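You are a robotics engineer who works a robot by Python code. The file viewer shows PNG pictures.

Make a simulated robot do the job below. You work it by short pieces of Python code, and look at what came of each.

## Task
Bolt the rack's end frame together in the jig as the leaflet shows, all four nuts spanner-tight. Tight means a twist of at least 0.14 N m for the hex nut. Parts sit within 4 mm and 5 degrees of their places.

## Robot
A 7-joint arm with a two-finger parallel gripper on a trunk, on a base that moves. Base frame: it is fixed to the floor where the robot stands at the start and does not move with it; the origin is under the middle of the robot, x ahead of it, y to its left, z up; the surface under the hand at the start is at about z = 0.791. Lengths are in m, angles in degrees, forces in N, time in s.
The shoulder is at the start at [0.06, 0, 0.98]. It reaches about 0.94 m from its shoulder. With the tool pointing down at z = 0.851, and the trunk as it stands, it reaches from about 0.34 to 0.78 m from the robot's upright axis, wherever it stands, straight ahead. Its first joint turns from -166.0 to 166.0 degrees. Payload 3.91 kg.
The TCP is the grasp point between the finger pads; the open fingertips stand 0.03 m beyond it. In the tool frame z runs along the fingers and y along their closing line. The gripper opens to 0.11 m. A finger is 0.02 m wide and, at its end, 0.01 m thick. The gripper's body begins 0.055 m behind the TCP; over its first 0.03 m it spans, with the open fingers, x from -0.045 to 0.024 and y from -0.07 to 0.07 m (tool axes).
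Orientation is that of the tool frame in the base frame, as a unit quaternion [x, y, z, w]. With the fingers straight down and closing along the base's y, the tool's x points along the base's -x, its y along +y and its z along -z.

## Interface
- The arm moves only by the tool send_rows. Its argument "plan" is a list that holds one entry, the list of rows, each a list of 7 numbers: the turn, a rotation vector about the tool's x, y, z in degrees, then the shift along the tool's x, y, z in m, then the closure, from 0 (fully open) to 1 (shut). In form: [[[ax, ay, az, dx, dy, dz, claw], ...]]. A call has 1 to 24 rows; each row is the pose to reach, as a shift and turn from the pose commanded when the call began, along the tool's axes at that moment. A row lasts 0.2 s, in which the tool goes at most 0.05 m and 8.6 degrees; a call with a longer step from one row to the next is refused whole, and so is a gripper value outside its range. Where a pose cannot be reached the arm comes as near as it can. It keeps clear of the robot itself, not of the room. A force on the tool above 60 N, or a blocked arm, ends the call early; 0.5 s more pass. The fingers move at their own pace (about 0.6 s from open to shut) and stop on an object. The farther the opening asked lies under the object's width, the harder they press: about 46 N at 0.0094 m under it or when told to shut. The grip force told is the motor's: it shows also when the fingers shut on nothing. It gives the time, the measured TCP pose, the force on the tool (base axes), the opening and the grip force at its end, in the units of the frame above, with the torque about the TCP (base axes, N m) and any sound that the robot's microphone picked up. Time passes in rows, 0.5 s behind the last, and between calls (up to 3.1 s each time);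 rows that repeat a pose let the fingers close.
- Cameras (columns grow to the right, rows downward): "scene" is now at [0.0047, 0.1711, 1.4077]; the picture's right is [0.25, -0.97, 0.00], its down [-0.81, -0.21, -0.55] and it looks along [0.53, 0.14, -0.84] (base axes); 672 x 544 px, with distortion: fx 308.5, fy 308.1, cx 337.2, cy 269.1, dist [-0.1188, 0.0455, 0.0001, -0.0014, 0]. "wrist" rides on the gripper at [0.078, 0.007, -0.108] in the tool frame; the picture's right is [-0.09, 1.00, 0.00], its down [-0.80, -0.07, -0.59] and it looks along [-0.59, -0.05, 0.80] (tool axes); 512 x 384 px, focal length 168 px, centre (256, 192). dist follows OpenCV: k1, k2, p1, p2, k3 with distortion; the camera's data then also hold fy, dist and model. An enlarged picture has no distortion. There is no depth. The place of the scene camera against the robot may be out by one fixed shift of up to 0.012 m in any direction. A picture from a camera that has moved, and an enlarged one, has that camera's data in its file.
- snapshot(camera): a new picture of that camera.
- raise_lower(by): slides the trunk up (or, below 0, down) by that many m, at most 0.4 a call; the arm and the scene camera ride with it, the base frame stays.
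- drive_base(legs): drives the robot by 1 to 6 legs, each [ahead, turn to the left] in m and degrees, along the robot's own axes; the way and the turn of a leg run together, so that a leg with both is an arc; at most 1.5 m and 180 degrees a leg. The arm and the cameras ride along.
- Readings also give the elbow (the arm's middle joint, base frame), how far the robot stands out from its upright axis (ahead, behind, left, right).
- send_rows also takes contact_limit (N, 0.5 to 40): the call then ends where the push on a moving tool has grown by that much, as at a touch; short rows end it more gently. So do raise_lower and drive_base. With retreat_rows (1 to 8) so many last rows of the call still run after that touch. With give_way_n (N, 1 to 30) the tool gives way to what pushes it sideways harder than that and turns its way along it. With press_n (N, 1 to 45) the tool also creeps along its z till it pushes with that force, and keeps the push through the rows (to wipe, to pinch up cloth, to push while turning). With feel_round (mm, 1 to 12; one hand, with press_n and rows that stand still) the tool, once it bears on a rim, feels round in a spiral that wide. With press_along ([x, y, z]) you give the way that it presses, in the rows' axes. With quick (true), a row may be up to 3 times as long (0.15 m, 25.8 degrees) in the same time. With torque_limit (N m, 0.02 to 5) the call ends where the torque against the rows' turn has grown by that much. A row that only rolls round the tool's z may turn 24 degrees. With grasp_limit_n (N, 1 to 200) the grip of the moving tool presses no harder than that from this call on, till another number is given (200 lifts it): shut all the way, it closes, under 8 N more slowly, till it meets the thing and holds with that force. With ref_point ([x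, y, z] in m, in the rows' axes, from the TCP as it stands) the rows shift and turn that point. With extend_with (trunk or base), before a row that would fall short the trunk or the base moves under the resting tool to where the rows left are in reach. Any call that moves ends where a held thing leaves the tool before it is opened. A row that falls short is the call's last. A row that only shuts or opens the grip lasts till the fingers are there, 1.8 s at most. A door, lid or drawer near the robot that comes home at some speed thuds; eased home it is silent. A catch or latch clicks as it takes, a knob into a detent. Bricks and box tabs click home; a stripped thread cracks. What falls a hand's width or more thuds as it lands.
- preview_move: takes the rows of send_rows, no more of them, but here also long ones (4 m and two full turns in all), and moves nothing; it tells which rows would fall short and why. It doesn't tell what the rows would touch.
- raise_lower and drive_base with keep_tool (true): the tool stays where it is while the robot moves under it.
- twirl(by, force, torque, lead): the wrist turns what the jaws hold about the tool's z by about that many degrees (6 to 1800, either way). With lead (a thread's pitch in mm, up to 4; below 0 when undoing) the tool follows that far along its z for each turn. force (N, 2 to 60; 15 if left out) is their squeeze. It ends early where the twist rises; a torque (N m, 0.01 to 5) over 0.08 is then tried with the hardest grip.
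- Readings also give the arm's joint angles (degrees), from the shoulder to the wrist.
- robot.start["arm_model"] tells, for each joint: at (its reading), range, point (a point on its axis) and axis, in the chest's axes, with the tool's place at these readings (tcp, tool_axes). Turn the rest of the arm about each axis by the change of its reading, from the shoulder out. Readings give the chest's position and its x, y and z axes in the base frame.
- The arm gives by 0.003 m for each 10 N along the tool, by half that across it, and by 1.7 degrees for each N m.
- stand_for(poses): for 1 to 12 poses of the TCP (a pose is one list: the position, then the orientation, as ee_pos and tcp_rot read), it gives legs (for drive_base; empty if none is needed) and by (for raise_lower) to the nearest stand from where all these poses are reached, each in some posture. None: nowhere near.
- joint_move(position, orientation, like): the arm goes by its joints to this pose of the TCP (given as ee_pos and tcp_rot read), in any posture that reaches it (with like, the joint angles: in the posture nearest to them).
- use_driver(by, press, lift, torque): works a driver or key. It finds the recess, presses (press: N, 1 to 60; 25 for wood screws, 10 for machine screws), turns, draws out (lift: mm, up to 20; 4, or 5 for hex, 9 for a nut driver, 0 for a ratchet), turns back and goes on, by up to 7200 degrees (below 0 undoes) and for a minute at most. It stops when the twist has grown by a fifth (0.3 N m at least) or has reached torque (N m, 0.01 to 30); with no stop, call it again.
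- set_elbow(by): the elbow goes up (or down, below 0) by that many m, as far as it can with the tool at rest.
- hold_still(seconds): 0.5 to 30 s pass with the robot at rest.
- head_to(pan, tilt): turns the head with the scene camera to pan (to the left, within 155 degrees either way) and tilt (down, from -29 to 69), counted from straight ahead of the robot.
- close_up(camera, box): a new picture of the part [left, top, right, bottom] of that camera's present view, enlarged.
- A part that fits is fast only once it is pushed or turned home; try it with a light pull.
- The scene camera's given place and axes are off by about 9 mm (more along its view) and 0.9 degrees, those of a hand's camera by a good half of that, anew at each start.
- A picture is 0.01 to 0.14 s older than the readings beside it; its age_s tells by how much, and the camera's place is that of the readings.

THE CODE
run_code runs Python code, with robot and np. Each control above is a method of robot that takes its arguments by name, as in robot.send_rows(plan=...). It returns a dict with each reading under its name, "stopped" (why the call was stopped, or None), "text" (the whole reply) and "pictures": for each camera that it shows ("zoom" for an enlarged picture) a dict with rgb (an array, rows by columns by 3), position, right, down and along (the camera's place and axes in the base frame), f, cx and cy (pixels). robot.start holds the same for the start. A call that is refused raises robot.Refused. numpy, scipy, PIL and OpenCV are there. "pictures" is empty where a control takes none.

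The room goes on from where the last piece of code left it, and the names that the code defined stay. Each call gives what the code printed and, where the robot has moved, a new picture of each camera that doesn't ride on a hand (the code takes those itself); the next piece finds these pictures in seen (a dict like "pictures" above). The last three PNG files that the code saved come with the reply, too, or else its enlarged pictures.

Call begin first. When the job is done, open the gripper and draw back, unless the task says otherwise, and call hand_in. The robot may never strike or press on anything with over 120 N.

Request:
begin()

```text
The code runs in /workdir/runs/start0.
time_s: 0.0
ee_pos: [0.3477, 0.1769, 1.0671]
tcp_rot: [0.0, 1.0, 0.0, 0.001]
ft_force: [0.2, -0.3, 0.1]
ft_torque: [0.02, 0.0, 0.0]
gripper_width: 0.1099
grip_force: 0.2
joint angles: [-21.9, -6.2, 8.8, 117.1, 1.0, 69.1, 30.3]
elbow: [0.0527, 0.0027, 1.3598]
trunk travel left (down, up): [-0.425, 0.185]
robot x, y, heading: [-0.0022, 0.0013, -0.3]
stands out: [0.401, 0.25, 0.261, 0.258]
chest position: [-0.0004, 0.0005, 0.98]
chest axes: [[1.0, 0.0, 0.0], [0.0, 1.0, -0.0001], [0.0, 0.0001, 1.0]]
head pan, tilt: [14.5, 56.7]
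at 0 s; pictures: scene
```

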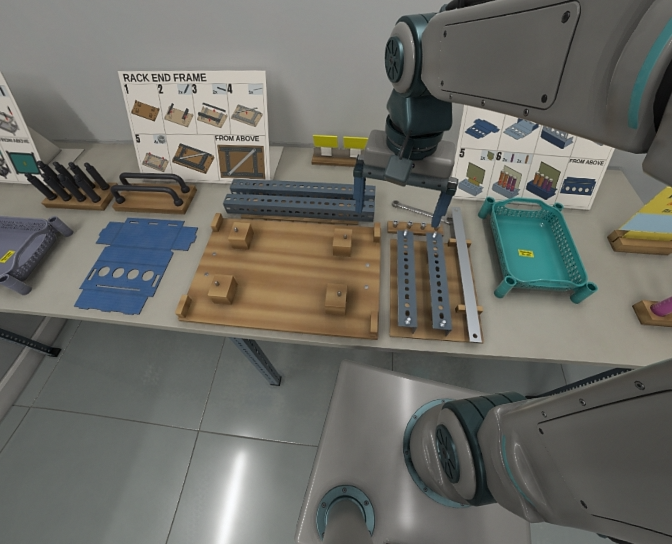

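```python
import numpy as np, cv2
from PIL import Image
print(robot.start.keys())
print(robot.start['text'])
print(robot.start['arm_model'])
def save(p,name):
    Image.fromarray(np.asarray(p['rgb']).astype(np.uint8)).save(name)
r=robot.close_up(camera='scene',box=[110,60,280,190])
print(r['text'])
print({k:v for k,v in r['pictures']['zoom'].items() if k!='rgb'})
save(r['pictures']['zoom'],'a.png')
r=robot.close_up(camera='scene',box=[170,170,390,350])
save(r['pictures']['zoom'],'b.png')
r=robot.close_up(camera='scene',box=[340,180,510,350])
save(r['pictures']['zoom'],'c.png')
```

```text
dict_keys(['stopped', 'text', 'time_s', 'ee_pos', 'tcp_rot', 'ft_force', 'ft_torque', 'gripper_width', 'grip_force', 'joint angles', 'elbow', 'trunk travel left (down, up)', 'robot x, y, heading', 'stands out', 'chest position', 'chest axes', 'head pan, tilt', 'pictures', 'arm_model'])
time_s: 0.0
ee_pos: [0.3477, 0.1769, 1.0671]
tcp_rot: [0.0, 1.0, 0.0, 0.001]
ft_force: [0.2, -0.3, 0.1]
ft_torque: [0.02, 0.0, 0.0]
gripper_width: 0.1099
grip_force: 0.2
joint angles: [-21.9, -6.2, 8.8, 117.1, 1.0, 69.1, 30.3]
elbow: [0.0527, 0.0027, 1.3598]
trunk travel left (down, up): [-0.425, 0.185]
robot x, y, heading: [-0.0022, 0.0013, -0.3]
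stands out: [0.401, 0.25, 0.261, 0.258]
chest position: [-0.0004, 0.0005, 0.98]
chest axes: [[1.0, 0.0, 0.0], [0.0, 1.0, -0.0001], [0.0, 0.0001, 1.0]]
head pan, tilt: [14.5, 56.7]
{'at': [-21.89, -6.24, 8.82, 117.09, 1.02, 69.08, 30.29], 'range': [[-164.0, 164.0], [-84.0, 118.0], [-147.0, 147.0], [2.0, 147.0], [-164.0, 164.0], [-115.0, 115.0], [-172.0, 172.0]], 'point': [[0.06, -0.0001, -0.1599], [0.06, -0.0001, 0.0001], [0.0485, -0.0048, 0.1134], [0.0539, 0.0037, 0.3819], [0.1556, 0.0638, 0.3772], [0.3476, 0.176, 0.2923], [0.3476, 0.176, 0.2223]], 'axis': [[0.0, 0.0001, -1.0], [-0.3728, 0.9279, 0.0001], [-0.1009, -0.0406, 0.9941], [-0.5098, 0.8601, -0.0166], [0.8066, 0.4712, -0.3569], [-0.5044, 0.8635, 0.0001], [0.0, 0.0001, -1.0]], 'slides': [False, False, False, False, False, False, False], 'tcp': [0.3476, 0.176, 0.0873], 'tool_axes': [[-1.0, 0.0, 0.0], [0.0, 1.0, 0.0001], [0.0, 0.0001, -1.0]]}
3.59 times; it has an f, cx and cy of its own
{'position': array([0.0047, 0.1711, 1.4077]), 'right': array([ 2.499e-01, -9.683e-01,  1.000e-04]), 'down': array([-0.8094, -0.209 , -0.5488]), 'along': array([ 0.5314,  0.137 , -0.836 ]), 'f': 1107.5, 'cx': 879.3, 'cy': 821.9, 'age_s': 0.037}
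at 0 s; pictures: a.png, b.png, c.png
```

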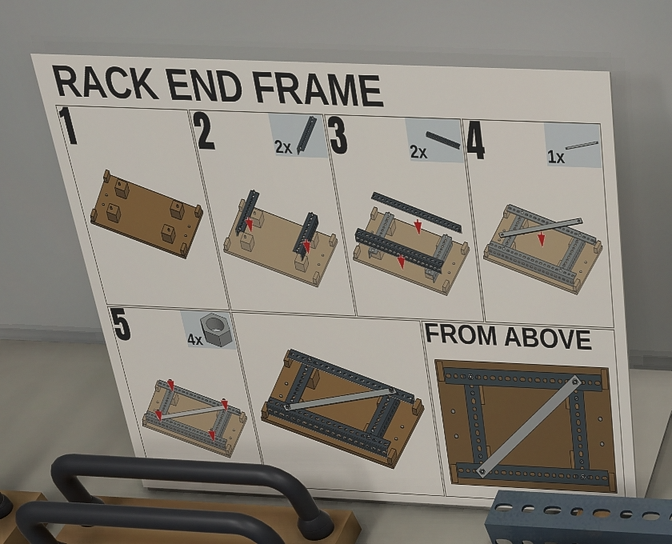

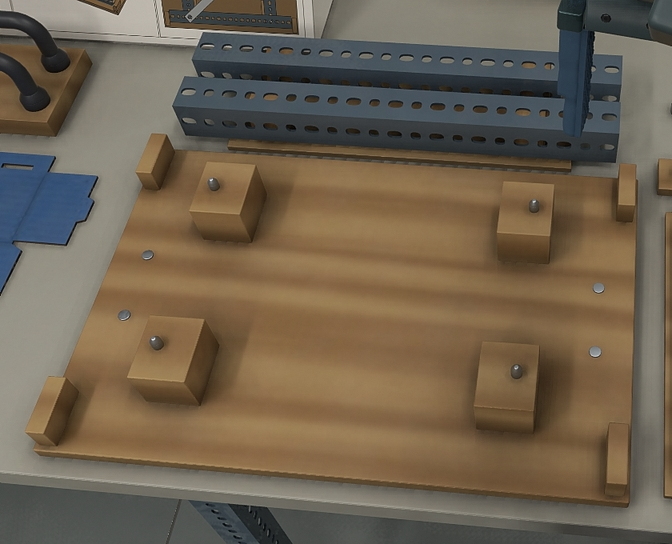

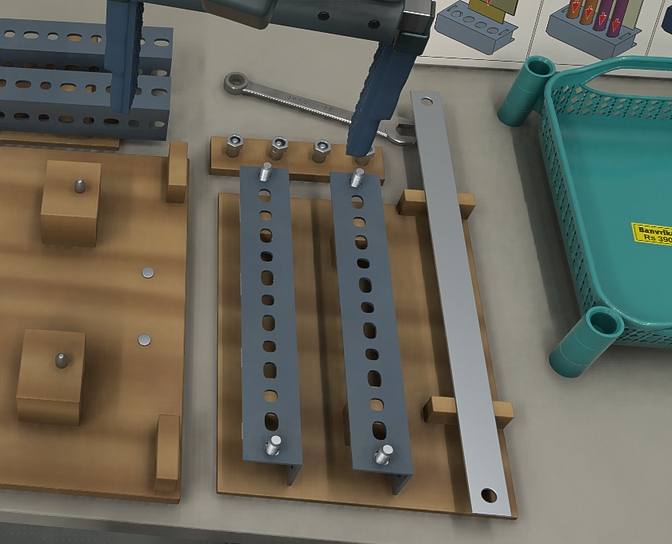

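```python
for n,b in zip('abc',[[120,80,200,140],[185,80,265,140],[165,130,275,190]]):
    r=robot.close_up(camera='scene',box=b)
    print(r['text'])
    save(r['pictures']['zoom'],n+'.png')
```

```text
7.40 times; it has an f, cx and cy of its own
7.68 times; it has an f, cx and cy of its own
5.67 times; it has an f, cx and cy of its own
at 0 s; pictures: a.png, b.png, c.png
```

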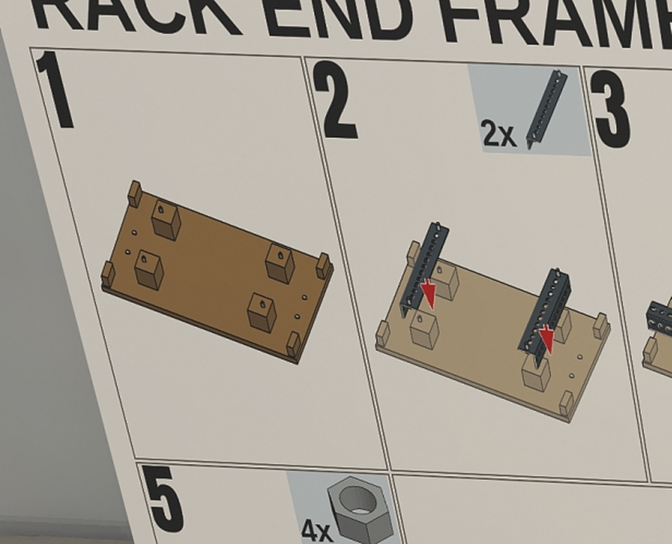

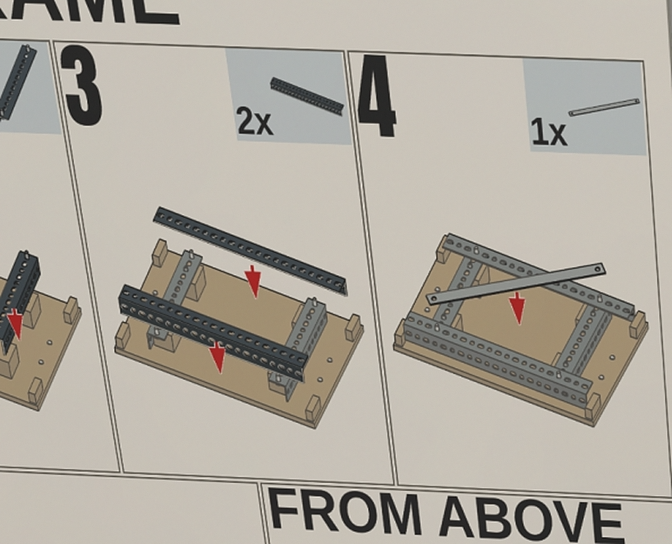

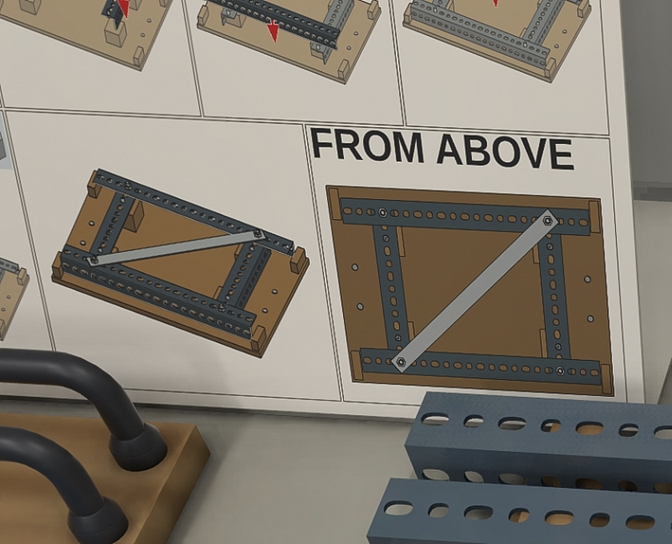

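```python
from scipy.spatial.transform import Rotation as Rot
import time
r=robot.snapshot(camera='wrist')
print(r['text'])
print({k:v for k,v in r['pictures']['wrist'].items() if k!='rgb'})
save(r['pictures']['wrist'],'a.png')
r=robot.snapshot(camera='scene')
S0=r['pictures']['scene']
print({k:v for k,v in S0.items() if k!='rgb'})
def ray(p,u,v):
    f=p['f']; fy=p.get('fy',f)
    if 'dist' in p and p['dist'] is not None:
        K=np.array([[f,0,p['cx']],[0,fy,p['cy']],[0,0,1.]])
        x,y=cv2.undistortPoints(np.array([[[u,v]]],float),K,np.array(p['dist'],float))[0,0]
    else:
        x=(u-p['cx'])/f; y=(v-p['cy'])/fy
    d=np.array(p['along'])+x*np.array(p['right'])+y*np.array(p['down'])
    return np.array(p['position']),d/np.linalg.norm(d)
def onz(p,u,v,z):
    o,d=ray(p,u,v); return o+d*(z-o[2])/d[2]
def proj(p,X):
    X=np.asarray(X,float)-p['position']
    c=np.array([X@p['right'],X@p['down'],X@p['along']])
    x,y=c[0]/c[2],c[1]/c[2]
    if 'dist' in p and p['dist'] is not None:
        k1,k2,p1,p2,k3=p['dist']; r2=x*x+y*y; k=1+k1*r2+k2*r2*r2+k3*r2**3
        x,y=x*k+2*p1*x*y+p2*(r2+2*x*x), y*k+p1*(r2+2*y*y)+2*p2*x*y
    return np.array([p['cx']+p['f']*x,p['cy']+p.get('fy',p['f'])*y])
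for n,uv in dict(jigFL=(180,321),jigFR=(378,338),jigBR=(381,222),jigBL=(213,217),trayFL=(391,337),trayFR=(483,342),span=(394,203),leaf=(250,181),leafL=(140,180)).items():
    print(n,onz(S0,*uv,0.80).round(3))
```

```text
taken
{'position': array([0.2704, 0.1824, 1.1759]), 'right': array([0.0869, 0.9962, 0.0023]), 'down': array([ 0.8002, -0.0711,  0.5955]), 'along': array([ 0.5934, -0.0499, -0.8034]), 'f': 167.7, 'cx': 256.0, 'cy': 192.0, 'age_s': 0.047}
{'position': array([0.0047, 0.1711, 1.4077]), 'right': array([ 2.499e-01, -9.683e-01,  1.000e-04]), 'down': array([-0.8094, -0.209 , -0.5488]), 'along': array([ 0.5314,  0.137 , -0.836 ]), 'f': 308.5, 'cx': 337.2, 'cy': 269.1, 'fy': 308.1, 'dist': array([-1.188e-01,  4.550e-02,  1.000e-04, -1.400e-03,  0.000e+00]), 'model': 'radial', 'age_s': 0.037}
jigFL [0.174 0.569 0.8  ]
jigFR [0.247 0.146 0.8  ]
jigBR [0.564 0.196 0.8  ]
jigBL [0.471 0.639 0.8  ]
trayFL [0.255 0.12  0.8  ]
trayFR [ 0.29  -0.072  0.8  ]
span [0.643 0.173 0.8  ]
leaf [0.629 0.599 0.8  ]
leafL [0.559 0.944 0.8  ]
at 0 s; pictures: a.png
```

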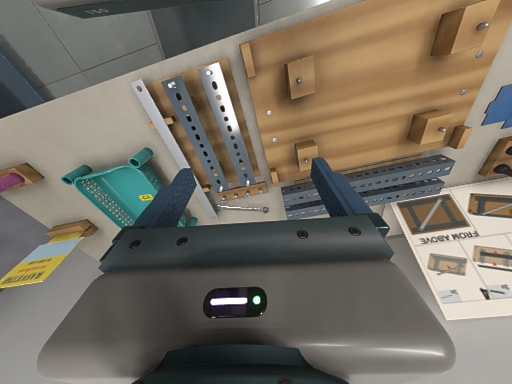

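```python
for n,(pan,tilt) in zip('abc',[(90,55),(155,55),(-110,55)]):
    r=robot.head_to(pan=pan,tilt=tilt)
    p=r['pictures'].get('scene') or robot.snapshot(camera='scene')['pictures']['scene']
    save(p,n+'.png')
    print(p['position'])
r=robot.head_to(pan=30,tilt=56)
print(r['text'])
```

```text
[-0.0764  0.2364  1.4102]
[-0.1544  0.1871  1.4102]
[-0.1059  0.069   1.4103]
time_s: 10.3
ee_pos: [0.3477, 0.1769, 1.0671]
tcp_rot: [0.0, 1.0, 0.0, 0.001]
ft_force: [0.2, -0.5, 0.4]
ft_torque: [-0.01, -0.02, -0.01]
gripper_width: 0.1099
grip_force: 0.1
joint angles: [-21.9, -6.2, 8.8, 117.1, 1.0, 69.1, 30.3]
elbow: [0.0527, 0.0027, 1.3598]
trunk travel left (down, up): [-0.425, 0.185]
robot x, y, heading: [-0.0022, 0.0013, -0.3]
stands out: [0.401, 0.25, 0.275, 0.258]
chest position: [-0.0004, 0.0005, 0.98]
chest axes: [[1.0, 0.0, 0.0], [0.0, 1.0, -0.0001], [0.0, 0.0001, 1.0]]
head pan, tilt: [30.0, 56.0]
at 10 s; pictures: scene, a.png, b.png, c.png
```

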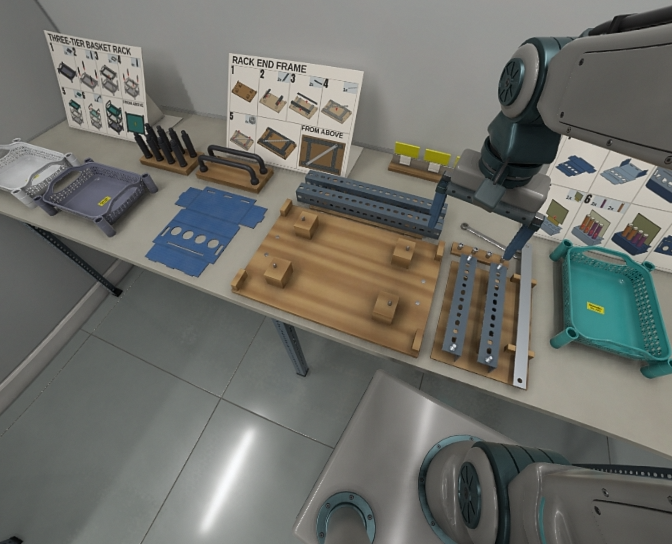

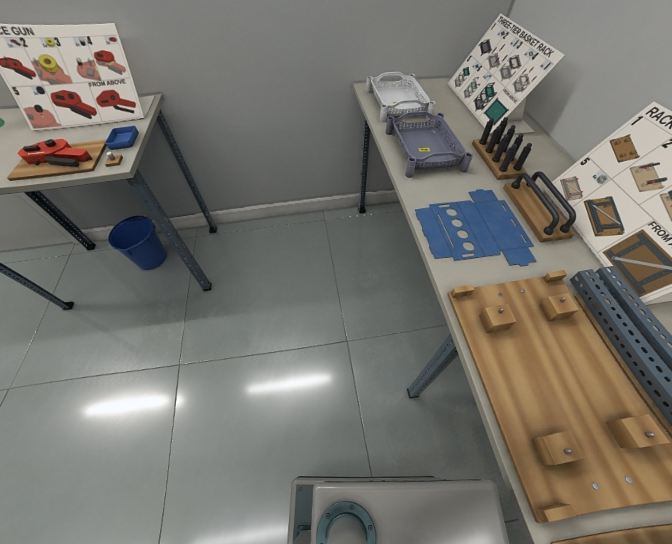

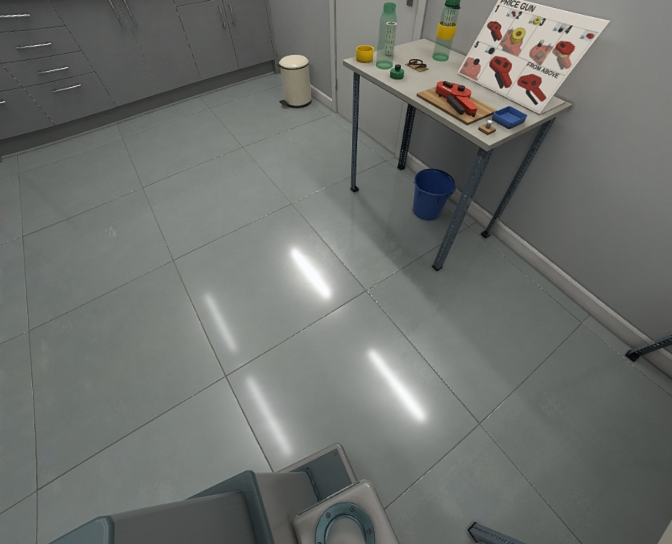

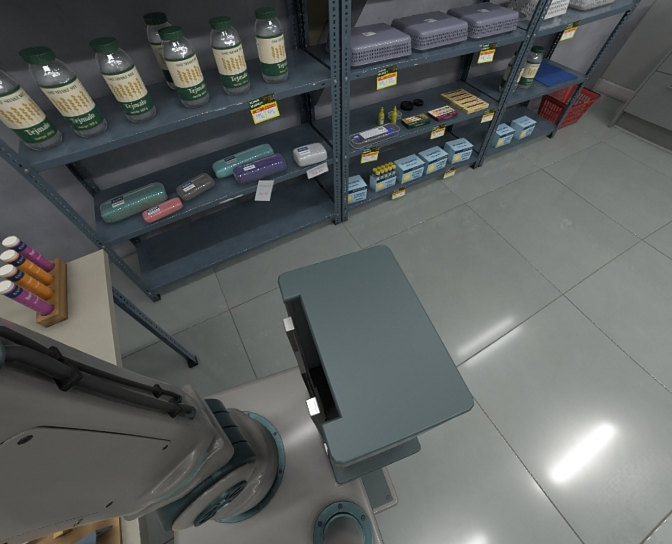

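```python
r=robot.drive_base(legs=[[-0.28,0],[0,90],[0.1545,0],[0,-80.3],[0.15,0]])
print(r['text'])
r=robot.head_to(pan=0,tilt=50)
print(r['text'])
```

```text
time_s: 21.8
ee_pos: [0.2013, 0.3959, 1.0672]
tcp_rot: [-0.067, 0.998, 0.0, 0.0]
ft_force: [-0.4, 0.3, -0.2]
ft_torque: [0.01, 0.0, -0.01]
gripper_width: 0.1099
grip_force: 0.0
joint angles: [-21.9, -6.2, 8.9, 117.1, 1.0, 69.1, 30.3]
elbow: [-0.067, 0.1874, 1.3603]
trunk travel left (down, up): [-0.425, 0.185]
robot x, y, heading: [-0.1179, 0.1731, 7.6]
stands out: [0.401, 0.256, 0.275, 0.258]
chest position: [-0.1201, 0.1742, 0.9794]
chest axes: [[0.991, 0.1342, 0.0002], [-0.1342, 0.991, -0.0001], [-0.0002, 0.0001, 1.0]]
head pan, tilt: [30.0, 56.0]
time_s: 23.2
ee_pos: [0.2016, 0.3959, 1.0671]
tcp_rot: [-0.067, 0.998, 0.0, 0.0]
ft_force: [-0.1, 0.6, -0.2]
ft_torque: [0.0, -0.02, -0.03]
gripper_width: 0.1099
grip_force: 0.0
joint angles: [-21.9, -6.2, 8.9, 117.1, 1.0, 69.1, 30.3]
elbow: [-0.067, 0.1874, 1.3603]
trunk travel left (down, up): [-0.425, 0.185]
robot x, y, heading: [-0.1178, 0.1731, 7.6]
stands out: [0.401, 0.256, 0.258, 0.258]
chest position: [-0.1199, 0.1742, 0.9794]
chest axes: [[0.991, 0.134, 0.0], [-0.134, 0.991, -0.0001], [0.0, 0.0001, 1.0]]
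head pan, tilt: [0.0, 50.0]
at 23 s; pictures: scene
```

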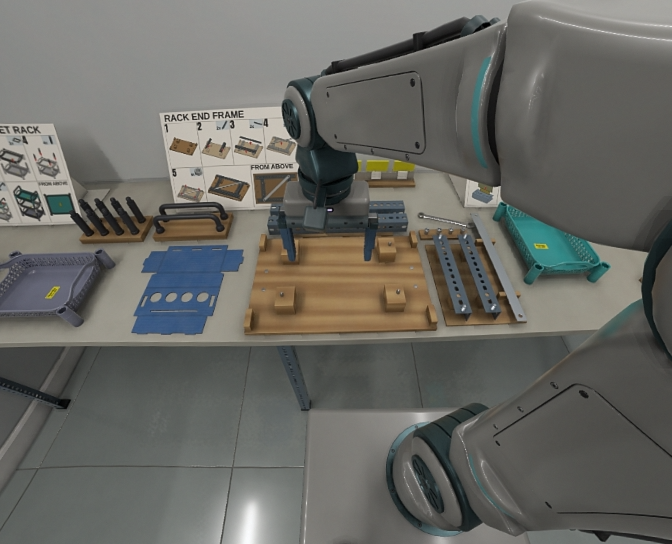

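```python
import pickle,os
ST={'r':r,'claw':0.0}
TH=np.radians(9.7)
def B2W(p):  # bench-aligned frame -> base frame
    c,s=np.cos(TH),np.sin(TH); p=np.asarray(p,float); return np.array([c*p[0]-s*p[1],s*p[0]+c*p[1],p[2]])
def W2B(p):
    c,s=np.cos(TH),np.sin(TH); p=np.asarray(p,float); return np.array([c*p[0]+s*p[1],-s*p[0]+c*p[1],p[2]])
RD=Rot.from_quat([0,1,0,0])
def ori(yaw=0,pitch=0,roll=0):
    # yaw about vertical relative to bench; pitch about tool y, roll about tool x
    return Rot.from_euler('z',TH+np.radians(yaw))*RD*Rot.from_euler('y',pitch,degrees=True)*Rot.from_euler('x',roll,degrees=True)
def pose(r=None):
    r=r or ST['r']; return np.array(r['ee_pos'],float),Rot.from_quat(r['tcp_rot'])
def brief(r=None):
    r=r or ST['r']; p,R=pose(r)
    e=(Rot.from_euler('z',-TH)*R*RD.inv())
    z=W2B(R.apply([0,0,1])); x=W2B(R.apply([-1,0,0]))
    print('t%.0f B'%r['time_s'],W2B(p).round(4),'yaw %.2f'%np.degrees(np.arctan2(x[1],x[0])),'z',z.round(3),'F',W2B(r['ft_force']).round(1),'T',W2B(r['ft_torque']).round(2),'w',r['gripper_width'],'g',r['grip_force'],'j',r['joint angles'],'STOP: '+str(r['stopped']) if r['stopped'] else '')
def send(rows,**k):
    r=robot.send_rows(plan=[[list(map(float,x)) for x in rows]],**k); ST['r']=r; ST['claw']=float(rows[-1][6]); return r
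print({k:v for k,v in r.items() if k not in('text','pictures')})
r=robot.preview_move(plan=[[[0,0,0,-0.1,0,0,0]]]); print(r['text'])
t=time.time()
r=robot.close_up(camera='wrist',box=[0,0,128,96]); print(time.time()-t, r['text'], r['pictures']['zoom']['rgb'].shape,{k:v for k,v in r['pictures']['zoom'].items() if k!='rgb'})
r=robot.snapshot(camera='wrist'); print(r.keys()); save(r['pictures']['wrist'],'a.png')
```

```text
{'stopped': None, 'time_s': 23.2, 'ee_pos': [0.2016, 0.3959, 1.0671], 'tcp_rot': [-0.067, 0.998, 0.0, 0.0], 'ft_force': [-0.1, 0.6, -0.2], 'ft_torque': [0.0, -0.02, -0.03], 'gripper_width': 0.1099, 'grip_force': 0.0, 'joint angles': [-21.9, -6.2, 8.9, 117.1, 1.0, 69.1, 30.3], 'elbow': [-0.067, 0.1874, 1.3603], 'trunk travel left (down, up)': [-0.425, 0.185], 'robot x, y, heading': [-0.1178, 0.1731, 7.6], 'stands out': [0.401, 0.256, 0.258, 0.258], 'chest position': [-0.1199, 0.1742, 0.9794], 'chest axes': [[0.991, 0.134, 0.0], [-0.134, 0.991, -0.0001], [0.0, 0.0001, 1.0]], 'head pan, tilt': [0.0, 50.0]}
every row is in reach
0.7768638134002686 4.00 times; it has an f, cx and cy of its own (384, 512, 3) {'position': array([0.1224, 0.3912, 1.1763]), 'right': array([-0.0449,  0.999 , -0.0011]), 'down': array([0.8027, 0.0368, 0.5953]), 'along': array([ 0.5947,  0.0258, -0.8035]), 'f': 670.7, 'cx': 1024.0, 'cy': 768.0, 'age_s': 0.057}
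dict_keys(['stopped', 'text', 'taken', 'pictures'])
at 23 s; pictures: scene, a.png
```

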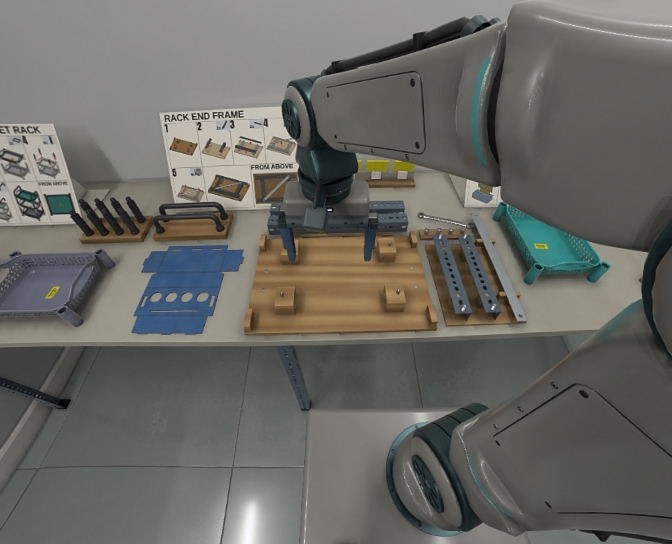

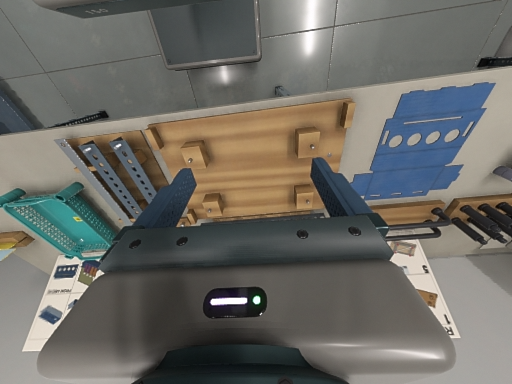

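```python
def rel(pW,R,p0=None,R0=None):
    if p0 is None: p0,R0=pose()
    return (R0.inv()*R).as_rotvec(degrees=True),R0.inv().apply(np.asarray(pW)-p0)
def go(pB,R=None,claw=None,step=0.03,rstep=7.0,quiet=False,hold=0,**k):
    claw=ST['claw'] if claw is None else claw
    p0,R0=pose()
    if R is None: R=R0
    pW=B2W(pB)
    for it in range(8):
        a,d=rel(pW,R)
        n=max(1,int(np.ceil(max(np.linalg.norm(d)/step,np.linalg.norm(a)/rstep))))
        m=min(n,24-hold)
        rows=[[*(a*i/n),*(d*i/n),claw] for i in range(1,m+1)]
        if m==n: rows+=[rows[-1]]*hold
        r=send(rows,**k)
        if r['stopped'] or m==n: break
    if not quiet or r['stopped']: brief()
    return r
def here(): return W2B(pose()[0])
def turnto(yaw,via=None,pB=None,**k):
    pB=here() if pB is None else pB
    if via is not None: go((here()+pB)/2,ori(via),quiet=True)
    return go(pB,ori(yaw),**k)
def grip(c,n=1,**k):
    r=send([[0,0,0,0,0,0,c]]*n,**k); brief(); return r
PICS={}
def hi(name,cam='wrist',box=(64,0,448,288),z=4,show=True):
    W,H=(512,384) if cam=='wrist' else (672,544)
    tw,th=W/z,H/z
    nx=int(np.ceil((box[2]-box[0])/tw-1e-6)); ny=int(np.ceil((box[3]-box[1])/th-1e-6))
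    tiles=[]
    for j in range(ny):
        for i in range(nx):
            b=[box[0]+i*tw,box[1]+j*th,box[0]+(i+1)*tw,box[1]+(j+1)*th]
            tiles.append(robot.close_up(camera=cam,box=[float(x) for x in b])['pictures']['zoom'])
    t0=tiles[0]
    img=np.zeros((ny*H,nx*W,3),np.uint8)
    for k,t in enumerate(tiles):
        j,i=divmod(k,nx)
        if cam=='wrist':
            assert abs(t0['cx']-t['cx']-i*W)<0.3 and abs(t0['cy']-t['cy']-j*H)<0.3,(t0['cx'],t['cx'],t0['cy'],t['cy'])
        img[j*H:(j+1)*H,i*W:(i+1)*W]=t['rgb']
    p=dict(t0); p['rgb']=img; p['tcp']=pose()[0]; p['q']=ST['r']['tcp_rot']; p['cam']=cam; p['w']=ST['r']['gripper_width']
    PICS[name]=p
    if show: save(p,name+'.png')
    return p
go([0.47,0.32,1.03],ori(0))
p=hi('j1',box=(0,0,512,192))
```

```text
t25 B [0.4666 0.3221 1.032 ] yaw 0.17 z [-0.004 -0.002 -1.   ] F [0.3 0.6 0.3] T [ 0.   -0.04  0.01] w 0.1099 g 0.1 j [-14.2, 21.1, 3.5, 89.0, -1.3, 70.1, 15.9]
at 25 s; pictures: scene
```

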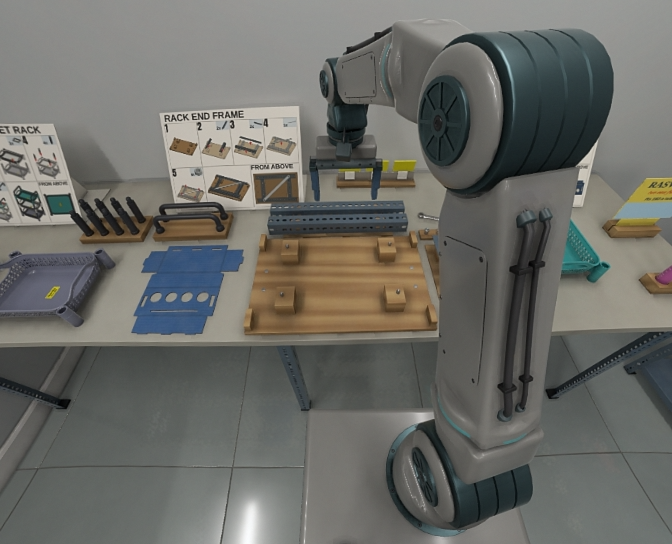

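View /workdir/runs/start0/j1.png

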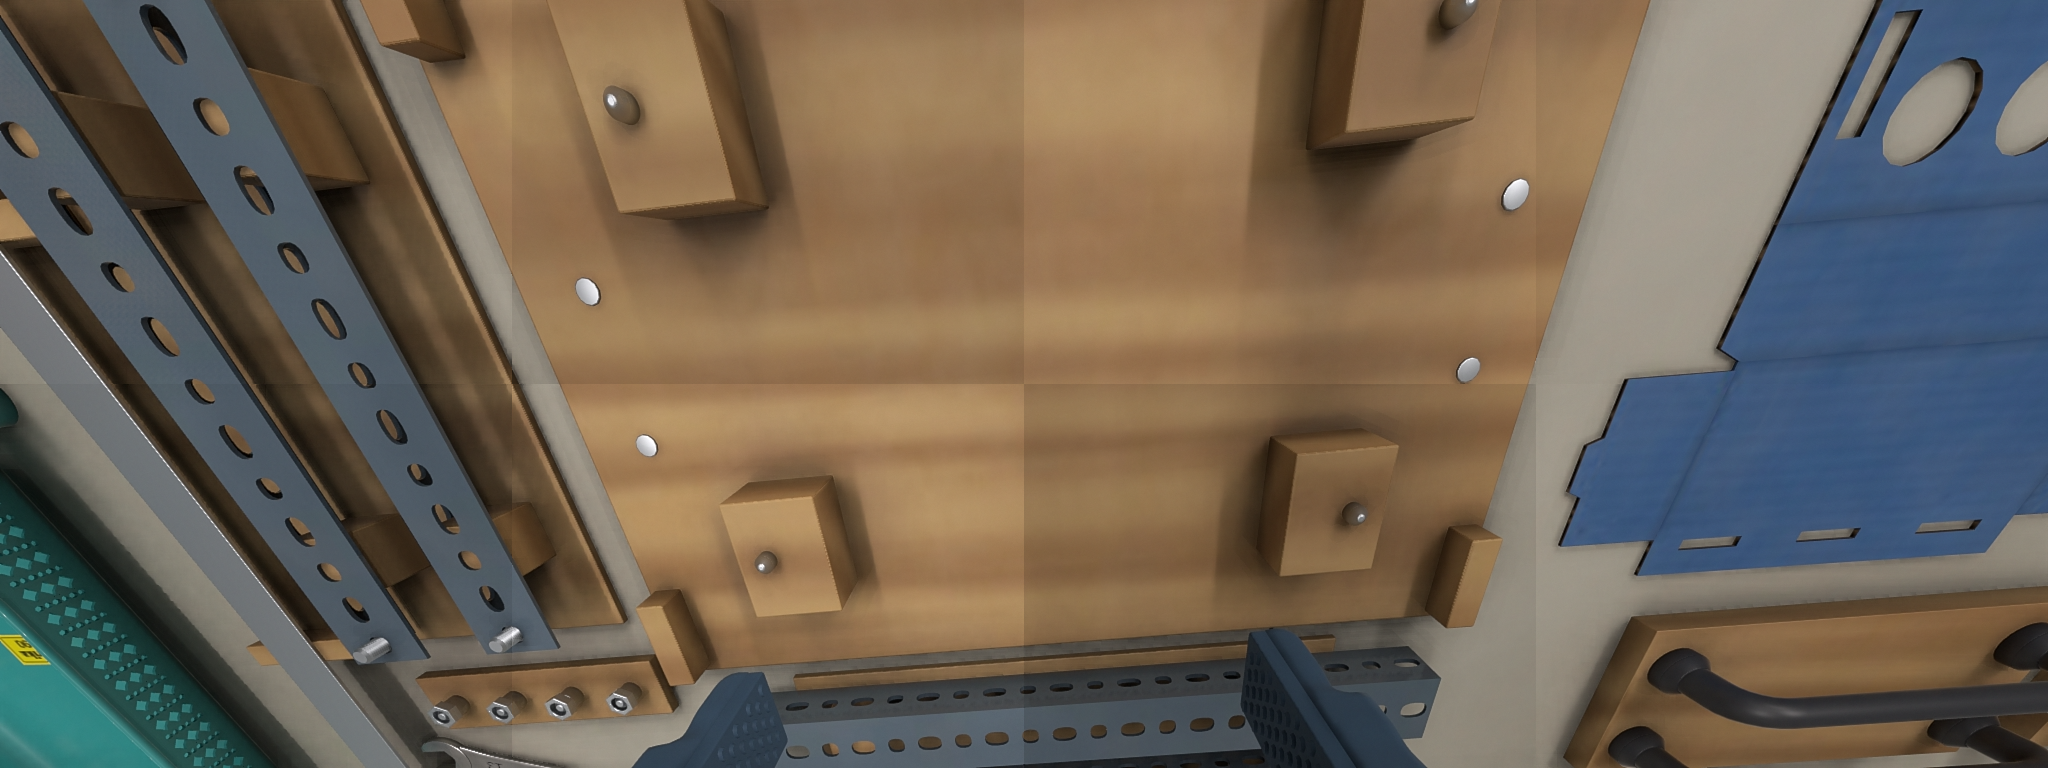

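```python
ST['r']=robot.hold_still(seconds=1); brief()
print(PICS['j1']['position'],robot.snapshot(camera='wrist')['pictures']['wrist']['position'])
print(os.listdir('.'), os.getcwd())
go([0.47,0.32,1.03],ori(0))
go([0.47,0.32,1.03],ori(0),hold=2)
print(ST['r']['text'])
```

```text
t26 B [0.4669 0.3218 1.0316] yaw 0.17 z [-0.002 -0.002 -1.   ] F [-0.3 -0.1  0.5] T [-0.02  0.   -0.01] w 0.1099 g 0.0 j [-14.2, 21.0, 3.4, 89.2, -1.4, 70.0, 15.9] 
[0.3274 0.3892 1.1411] [0.3275 0.389  1.1407]
['now.json', '.link', 'j1.png', '.new', 'a.png', '.mark', 'c.png', '.shown', 'printed.txt', 'pics', 'b.png'] /workdir/runs/start0
t27 B [0.4702 0.3194 1.0297] yaw 0.17 z [-0.002 -0.002 -1.   ] F [ 0.8 -0.1  0.2] T [ 0.02  0.01 -0.01] w 0.1099 g 0.1 j [-14.0, 21.6, 3.4, 88.5, -1.3, 70.1, 15.5] 
t28 B [0.4725 0.3173 1.0292] yaw -0.41 z [ 0.007  0.007 -1.   ] F [-0.2  0.1  0.1] T [-0.    0.04 -0.03] w 0.1099 g 0.1 j [-13.9, 21.3, 3.3, 89.0, -1.0, 69.2, 15.7] 
time_s: 27.6
ee_pos: [0.4123, 0.3924, 1.0292]
tcp_rot: [-0.081, 0.997, 0.004, 0.003]
ft_force: [-0.2, 0.1, 0.1]
mean force: [0.32, 0.16, -0.3]
ft_torque: [-0.01, 0.04, -0.03]
gripper_width: 0.1099
grip_force: 0.1
joint angles: [-13.9, 21.3, 3.3, 89.0, -1.0, 69.2, 15.7]
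elbow: [0.0987, 0.2468, 1.3173]
joints allow a turn about the tool's z of: [170.0, -230.0]
trunk travel left (down, up): [-0.425, 0.185]
robot x, y, heading: [-0.1178, 0.1731, 7.6]
stands out: [0.603, 0.256, 0.258, 0.258]
chest position: [-0.1198, 0.1743, 0.9794]
chest axes: [[0.991, 0.134, -0.0002], [-0.134, 0.991, -0.0002], [0.0001, 0.0002, 1.0]]
head pan, tilt: [0.0, 50.0]
at 28 s; pictures: scene
```

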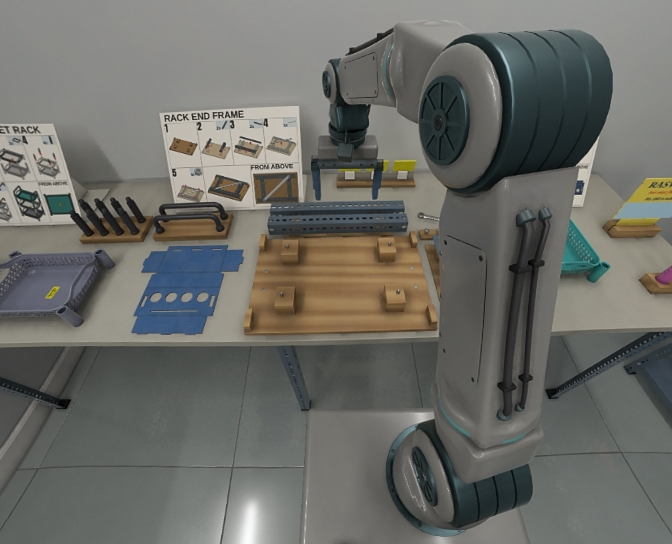

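```python
for i in range(3):
    send([[0,0,0,0,0,0,0]]*3); brief()
print('move')
send([[0,0,0,0.02*i,0,0,0] for i in range(1,4)]); brief()
for i in range(3):
    send([[0,0,0,0,0,0,0]]*1); brief()
print('move')
send([[0,0,0,-0.02*i,0,0,0] for i in (1,2,3,3,3,3)]); brief()
for i in range(2):
    send([[0,0,0,0,0,0,0]]*2); brief()
print('small')
for i in range(4):
    send([[0,0,0,0,0.001,0,0]]*2); brief()
for i in range(4):
    send([[0,0,0,0,-0.001,0,0]]*2); brief()
```

```text
t28 B [0.4725 0.3172 1.0294] yaw -0.41 z [ 0.007  0.005 -1.   ] F [ 0.6 -0.3 -0.3] T [-0.   -0.01 -0.01] w 0.1099 g 0.2 j [-13.9, 21.3, 3.3, 89.0, -1.0, 69.2, 15.7] 
t29 B [0.4725 0.3172 1.0293] yaw -0.41 z [ 0.007  0.005 -1.   ] F [0.6 1.1 0.1] T [0. 0. 0.] w 0.1099 g 0.1 j [-13.9, 21.3, 3.3, 89.0, -1.0, 69.2, 15.7] 
t30 B [0.4725 0.3172 1.0293] yaw -0.41 z [ 0.007  0.005 -1.   ] F [ 0.1 -0.3  0.7] T [ 0.02 -0.   -0.01] w 0.1099 g 0.0 j [-13.9, 21.3, 3.3, 89.0, -1.0, 69.2, 15.7] 
move
t31 B [0.4118 0.3191 1.0296] yaw -0.41 z [ 0.008  0.005 -1.   ] F [-0.1  0.1 -0.1] T [0.04 0.02 0.01] w 0.1099 g 0.1 j [-14.8, 13.0, 3.9, 100.9, -0.7, 65.6, 17.4] 
t31 B [0.4118 0.319  1.0298] yaw -0.41 z [ 0.007  0.005 -1.   ] F [ 0.8 -0.6 -0.8] T [-0.   -0.02  0.  ] w 0.1099 g 0.0 j [-14.8, 13.0, 3.9, 100.9, -0.7, 65.6, 17.4] 
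t31 B [0.4118 0.3189 1.0298] yaw -0.41 z [ 0.007  0.005 -1.   ] F [-0.3  0.1 -0.8] T [ 0.02  0.01 -0.01] w 0.1099 g 0.1 j [-14.8, 13.0, 3.9, 100.8, -0.7, 65.7, 17.4] 
t32 B [0.4118 0.3189 1.0298] yaw -0.41 z [ 0.007  0.005 -1.   ] F [0.7 0.8 0.1] T [-0.02  0.    0.03] w 0.1099 g 0.1 j [-14.8, 13.0, 3.9, 100.8, -0.7, 65.7, 17.4] 
move
t33 B [0.4722 0.3166 1.0266] yaw -0.41 z [ 0.007  0.005 -1.   ] F [0.2 0.5 0.7] T [ 0.05  0.   -0.01] w 0.1099 g 0.1 j [-13.7, 21.5, 3.3, 89.2, -1.0, 68.9, 15.6] 
t34 B [0.472  0.3166 1.0268] yaw -0.41 z [ 0.007  0.005 -1.   ] F [-0.4 -0.2  0.5] T [-0.03  0.01  0.02] w 0.1099 g 0.1 j [-13.7, 21.5, 3.3, 89.2, -1.0, 68.8, 15.6] 
t34 B [0.472  0.3166 1.0268] yaw -0.41 z [ 0.007  0.005 -1.   ] F [-0.3  0.1  0.1] T [-0.   -0.01  0.  ] w 0.1099 g 0.1 j [-13.7, 21.5, 3.3, 89.2, -1.0, 68.8, 15.6] 
small
t35 B [0.4718 0.3197 1.0274] yaw -0.41 z [ 0.007  0.005 -1.   ] F [ 0.3 -0.1  0.9] T [ 0.    0.02 -0.01] w 0.1099 g 0.0 j [-13.9, 21.6, 3.4, 89.0, -1.0, 69.0, 15.8] 
t35 B [0.4723 0.3215 1.0283] yaw -0.41 z [ 0.007  0.005 -1.   ] F [ 0.8 -0.3 -0.6] T [-0.01  0.    0.  ] w 0.1099 g 0.1 j [-14.0, 21.6, 3.4, 88.8, -1.0, 69.2, 16.0] 
t36 B [0.4724 0.3217 1.0283] yaw -0.41 z [ 0.007  0.005 -1.   ] F [-0.  -0.2 -0.2] T [ 0.   -0.03  0.02] w 0.1099 g 0.2 j [-14.0, 21.6, 3.4, 88.7, -1.0, 69.2, 16.0] 
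t36 B [0.473  0.3225 1.0267] yaw -0.41 z [ 0.007  0.005 -1.   ] F [ 1.3  0.1 -0.6] T [0.   0.01 0.05] w 0.1099 g 0.0 j [-14.2, 21.7, 3.5, 88.6, -1.1, 69.2, 16.3] 
t37 B [0.4723 0.3226 1.0281] yaw -0.41 z [ 0.007  0.005 -1.   ] F [-0.   1.   0.2] T [-0.02  0.01 -0.02] w 0.1099 g 0.0 j [-14.1, 21.7, 3.4, 88.7, -1.0, 69.2, 16.0] 
t37 B [0.4723 0.3228 1.0281] yaw -0.41 z [ 0.007  0.005 -1.   ] F [-0.4 -0.1  0.2] T [0.03 0.   0.01] w 0.1099 g 0.0 j [-14.1, 21.7, 3.4, 88.7, -1.0, 69.2, 16.0] 
t38 B [0.4725 0.319  1.029 ] yaw -0.41 z [ 0.007  0.005 -1.   ] F [ 0.2 -0.2 -0.1] T [-0.    0.03 -0.01] w 0.1099 g 0.1 j [-13.9, 21.6, 3.4, 88.7, -1.0, 69.3, 15.8] 
t38 B [0.4718 0.3185 1.0279] yaw -0.41 z [ 0.007  0.005 -1.   ] F [-0.1  0.3 -0.5] T [-0.    0.04 -0.02] w 0.1099 g 0.0 j [-13.8, 21.4, 3.4, 89.0, -1.0, 69.2, 15.7]
at 38 s; pictures: scene
```

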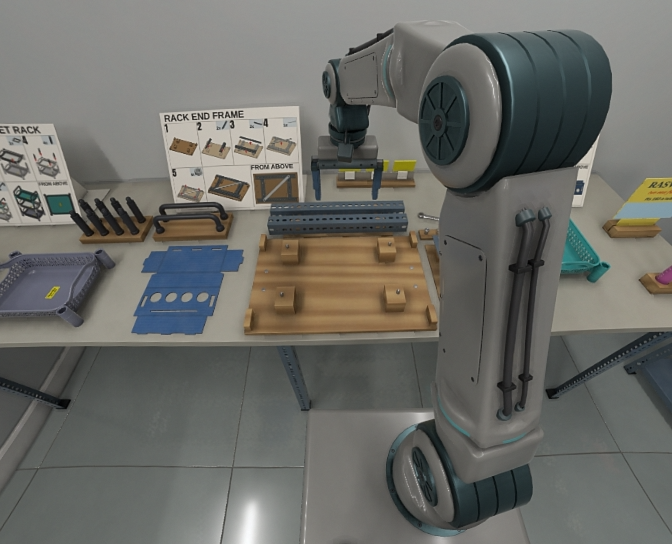

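```python
def cu(box,cam='wrist'):
    p=dict(robot.close_up(camera=cam,box=[float(b) for b in box])['pictures']['zoom']); p['tcp']=pose()[0]; p['q']=ST['r']['tcp_rot']; p['cam']=cam; return p
def wpic(): return robot.snapshot(camera='wrist')['pictures']['wrist']
def blob(p,thr=190):
    g=p['rgb'].min(axis=2); m=(g>thr).astype(np.uint8)
    n,l,s,c=cv2.connectedComponentsWithStats(m); k=1+np.argmax(s[1:,4]); return c[k],s[k,4]
for dy in [0,0.001,0.001,0.001,-0.001,-0.001,-0.001,0.0003,0.0003,0.0003,0]:
    send([[0,0,0,0,dy,0,0]]*2)
    out=[]
    for box in ([130,45,215,109],[340,25,425,89]):
        p=cu(box); c,a=blob(p,170); out+= [c.round(1),W2B(onz(p,*c,0.80))[:2].round(4)]
    print(dy,here().round(4),W2B(p['position']).round(4),p['along'],*out)
save(p,'a.png')
```

```text
0 [0.472  0.3185 1.0279] [0.3934 0.3249 1.1375] [ 0.597   0.0515 -0.8006] [ 81.  141.8] [0.3791 0.1468] [249.7  84.2] [0.3788 0.5187]
0.001 [0.4717 0.3208 1.0286] [0.3922 0.3263 1.136 ] [ 0.597   0.0508 -0.8007] [ 76.4 141.6] [0.3778 0.1471] [245.7  89.8] [0.3784 0.5179]
0.001 [0.4733 0.3211 1.0283] [0.3945 0.3274 1.1373] [ 0.5988  0.0508 -0.7993] [ 72.4 136.1] [0.3795 0.1472] [243.1  80.5] [0.3798 0.5187]
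0.001 [0.4701 0.3211 1.0298] [0.3925 0.3285 1.1391] [ 0.5979  0.0491 -0.8   ] [ 73.  141.7] [0.3779 0.1463] [238.3  87.5] [0.3786 0.5195]
-0.001 [0.4702 0.3211 1.0297] [0.3926 0.3285 1.139 ] [ 0.5977  0.049  -0.8002] [ 74.6 141.1] [0.3778 0.1468] [238.6  93.4] [0.3797 0.5198]
-0.001 [0.4726 0.318  1.029 ] [0.3941 0.3252 1.1378] [ 0.5965  0.0506 -0.8011] [ 77.4 135.7] [0.3782 0.146 ] [248.4  81.4] [0.3785 0.518 ]
-0.001 [0.4716 0.3188 1.0288] [0.3918 0.3244 1.1374] [ 0.5968  0.0502 -0.8008] [ 83.3 140.8] [0.3772 0.1463] [250.   88.7] [0.3777 0.5177]
0.0003 [0.4721 0.3195 1.0294] [0.3944 0.3266 1.1377] [ 0.597   0.049  -0.8007] [ 75.8 135.6] [0.3783 0.1467] [248.   83.7] [0.3797 0.5191]
0.0003 [0.4719 0.3195 1.0294] [0.3943 0.3266 1.1377] [ 0.597   0.0492 -0.8007] [ 77.4 136.2] [0.3784 0.1472] [247.7  84.3] [0.3797 0.5192]
0.0003 [0.4708 0.3204 1.0296] [0.3931 0.327  1.1373] [ 0.597   0.0492 -0.8008] [ 78.2 141.4] [0.3782 0.1477] [246.7  84.3] [0.3787 0.5193]
0 [0.4709 0.3204 1.0296] [0.3932 0.3271 1.1373] [ 0.597   0.0493 -0.8008] [ 77.2 140.9] [0.3782 0.1476] [246.   88.1] [0.3795 0.5195]
at 44 s; pictures: scene, a.png
```

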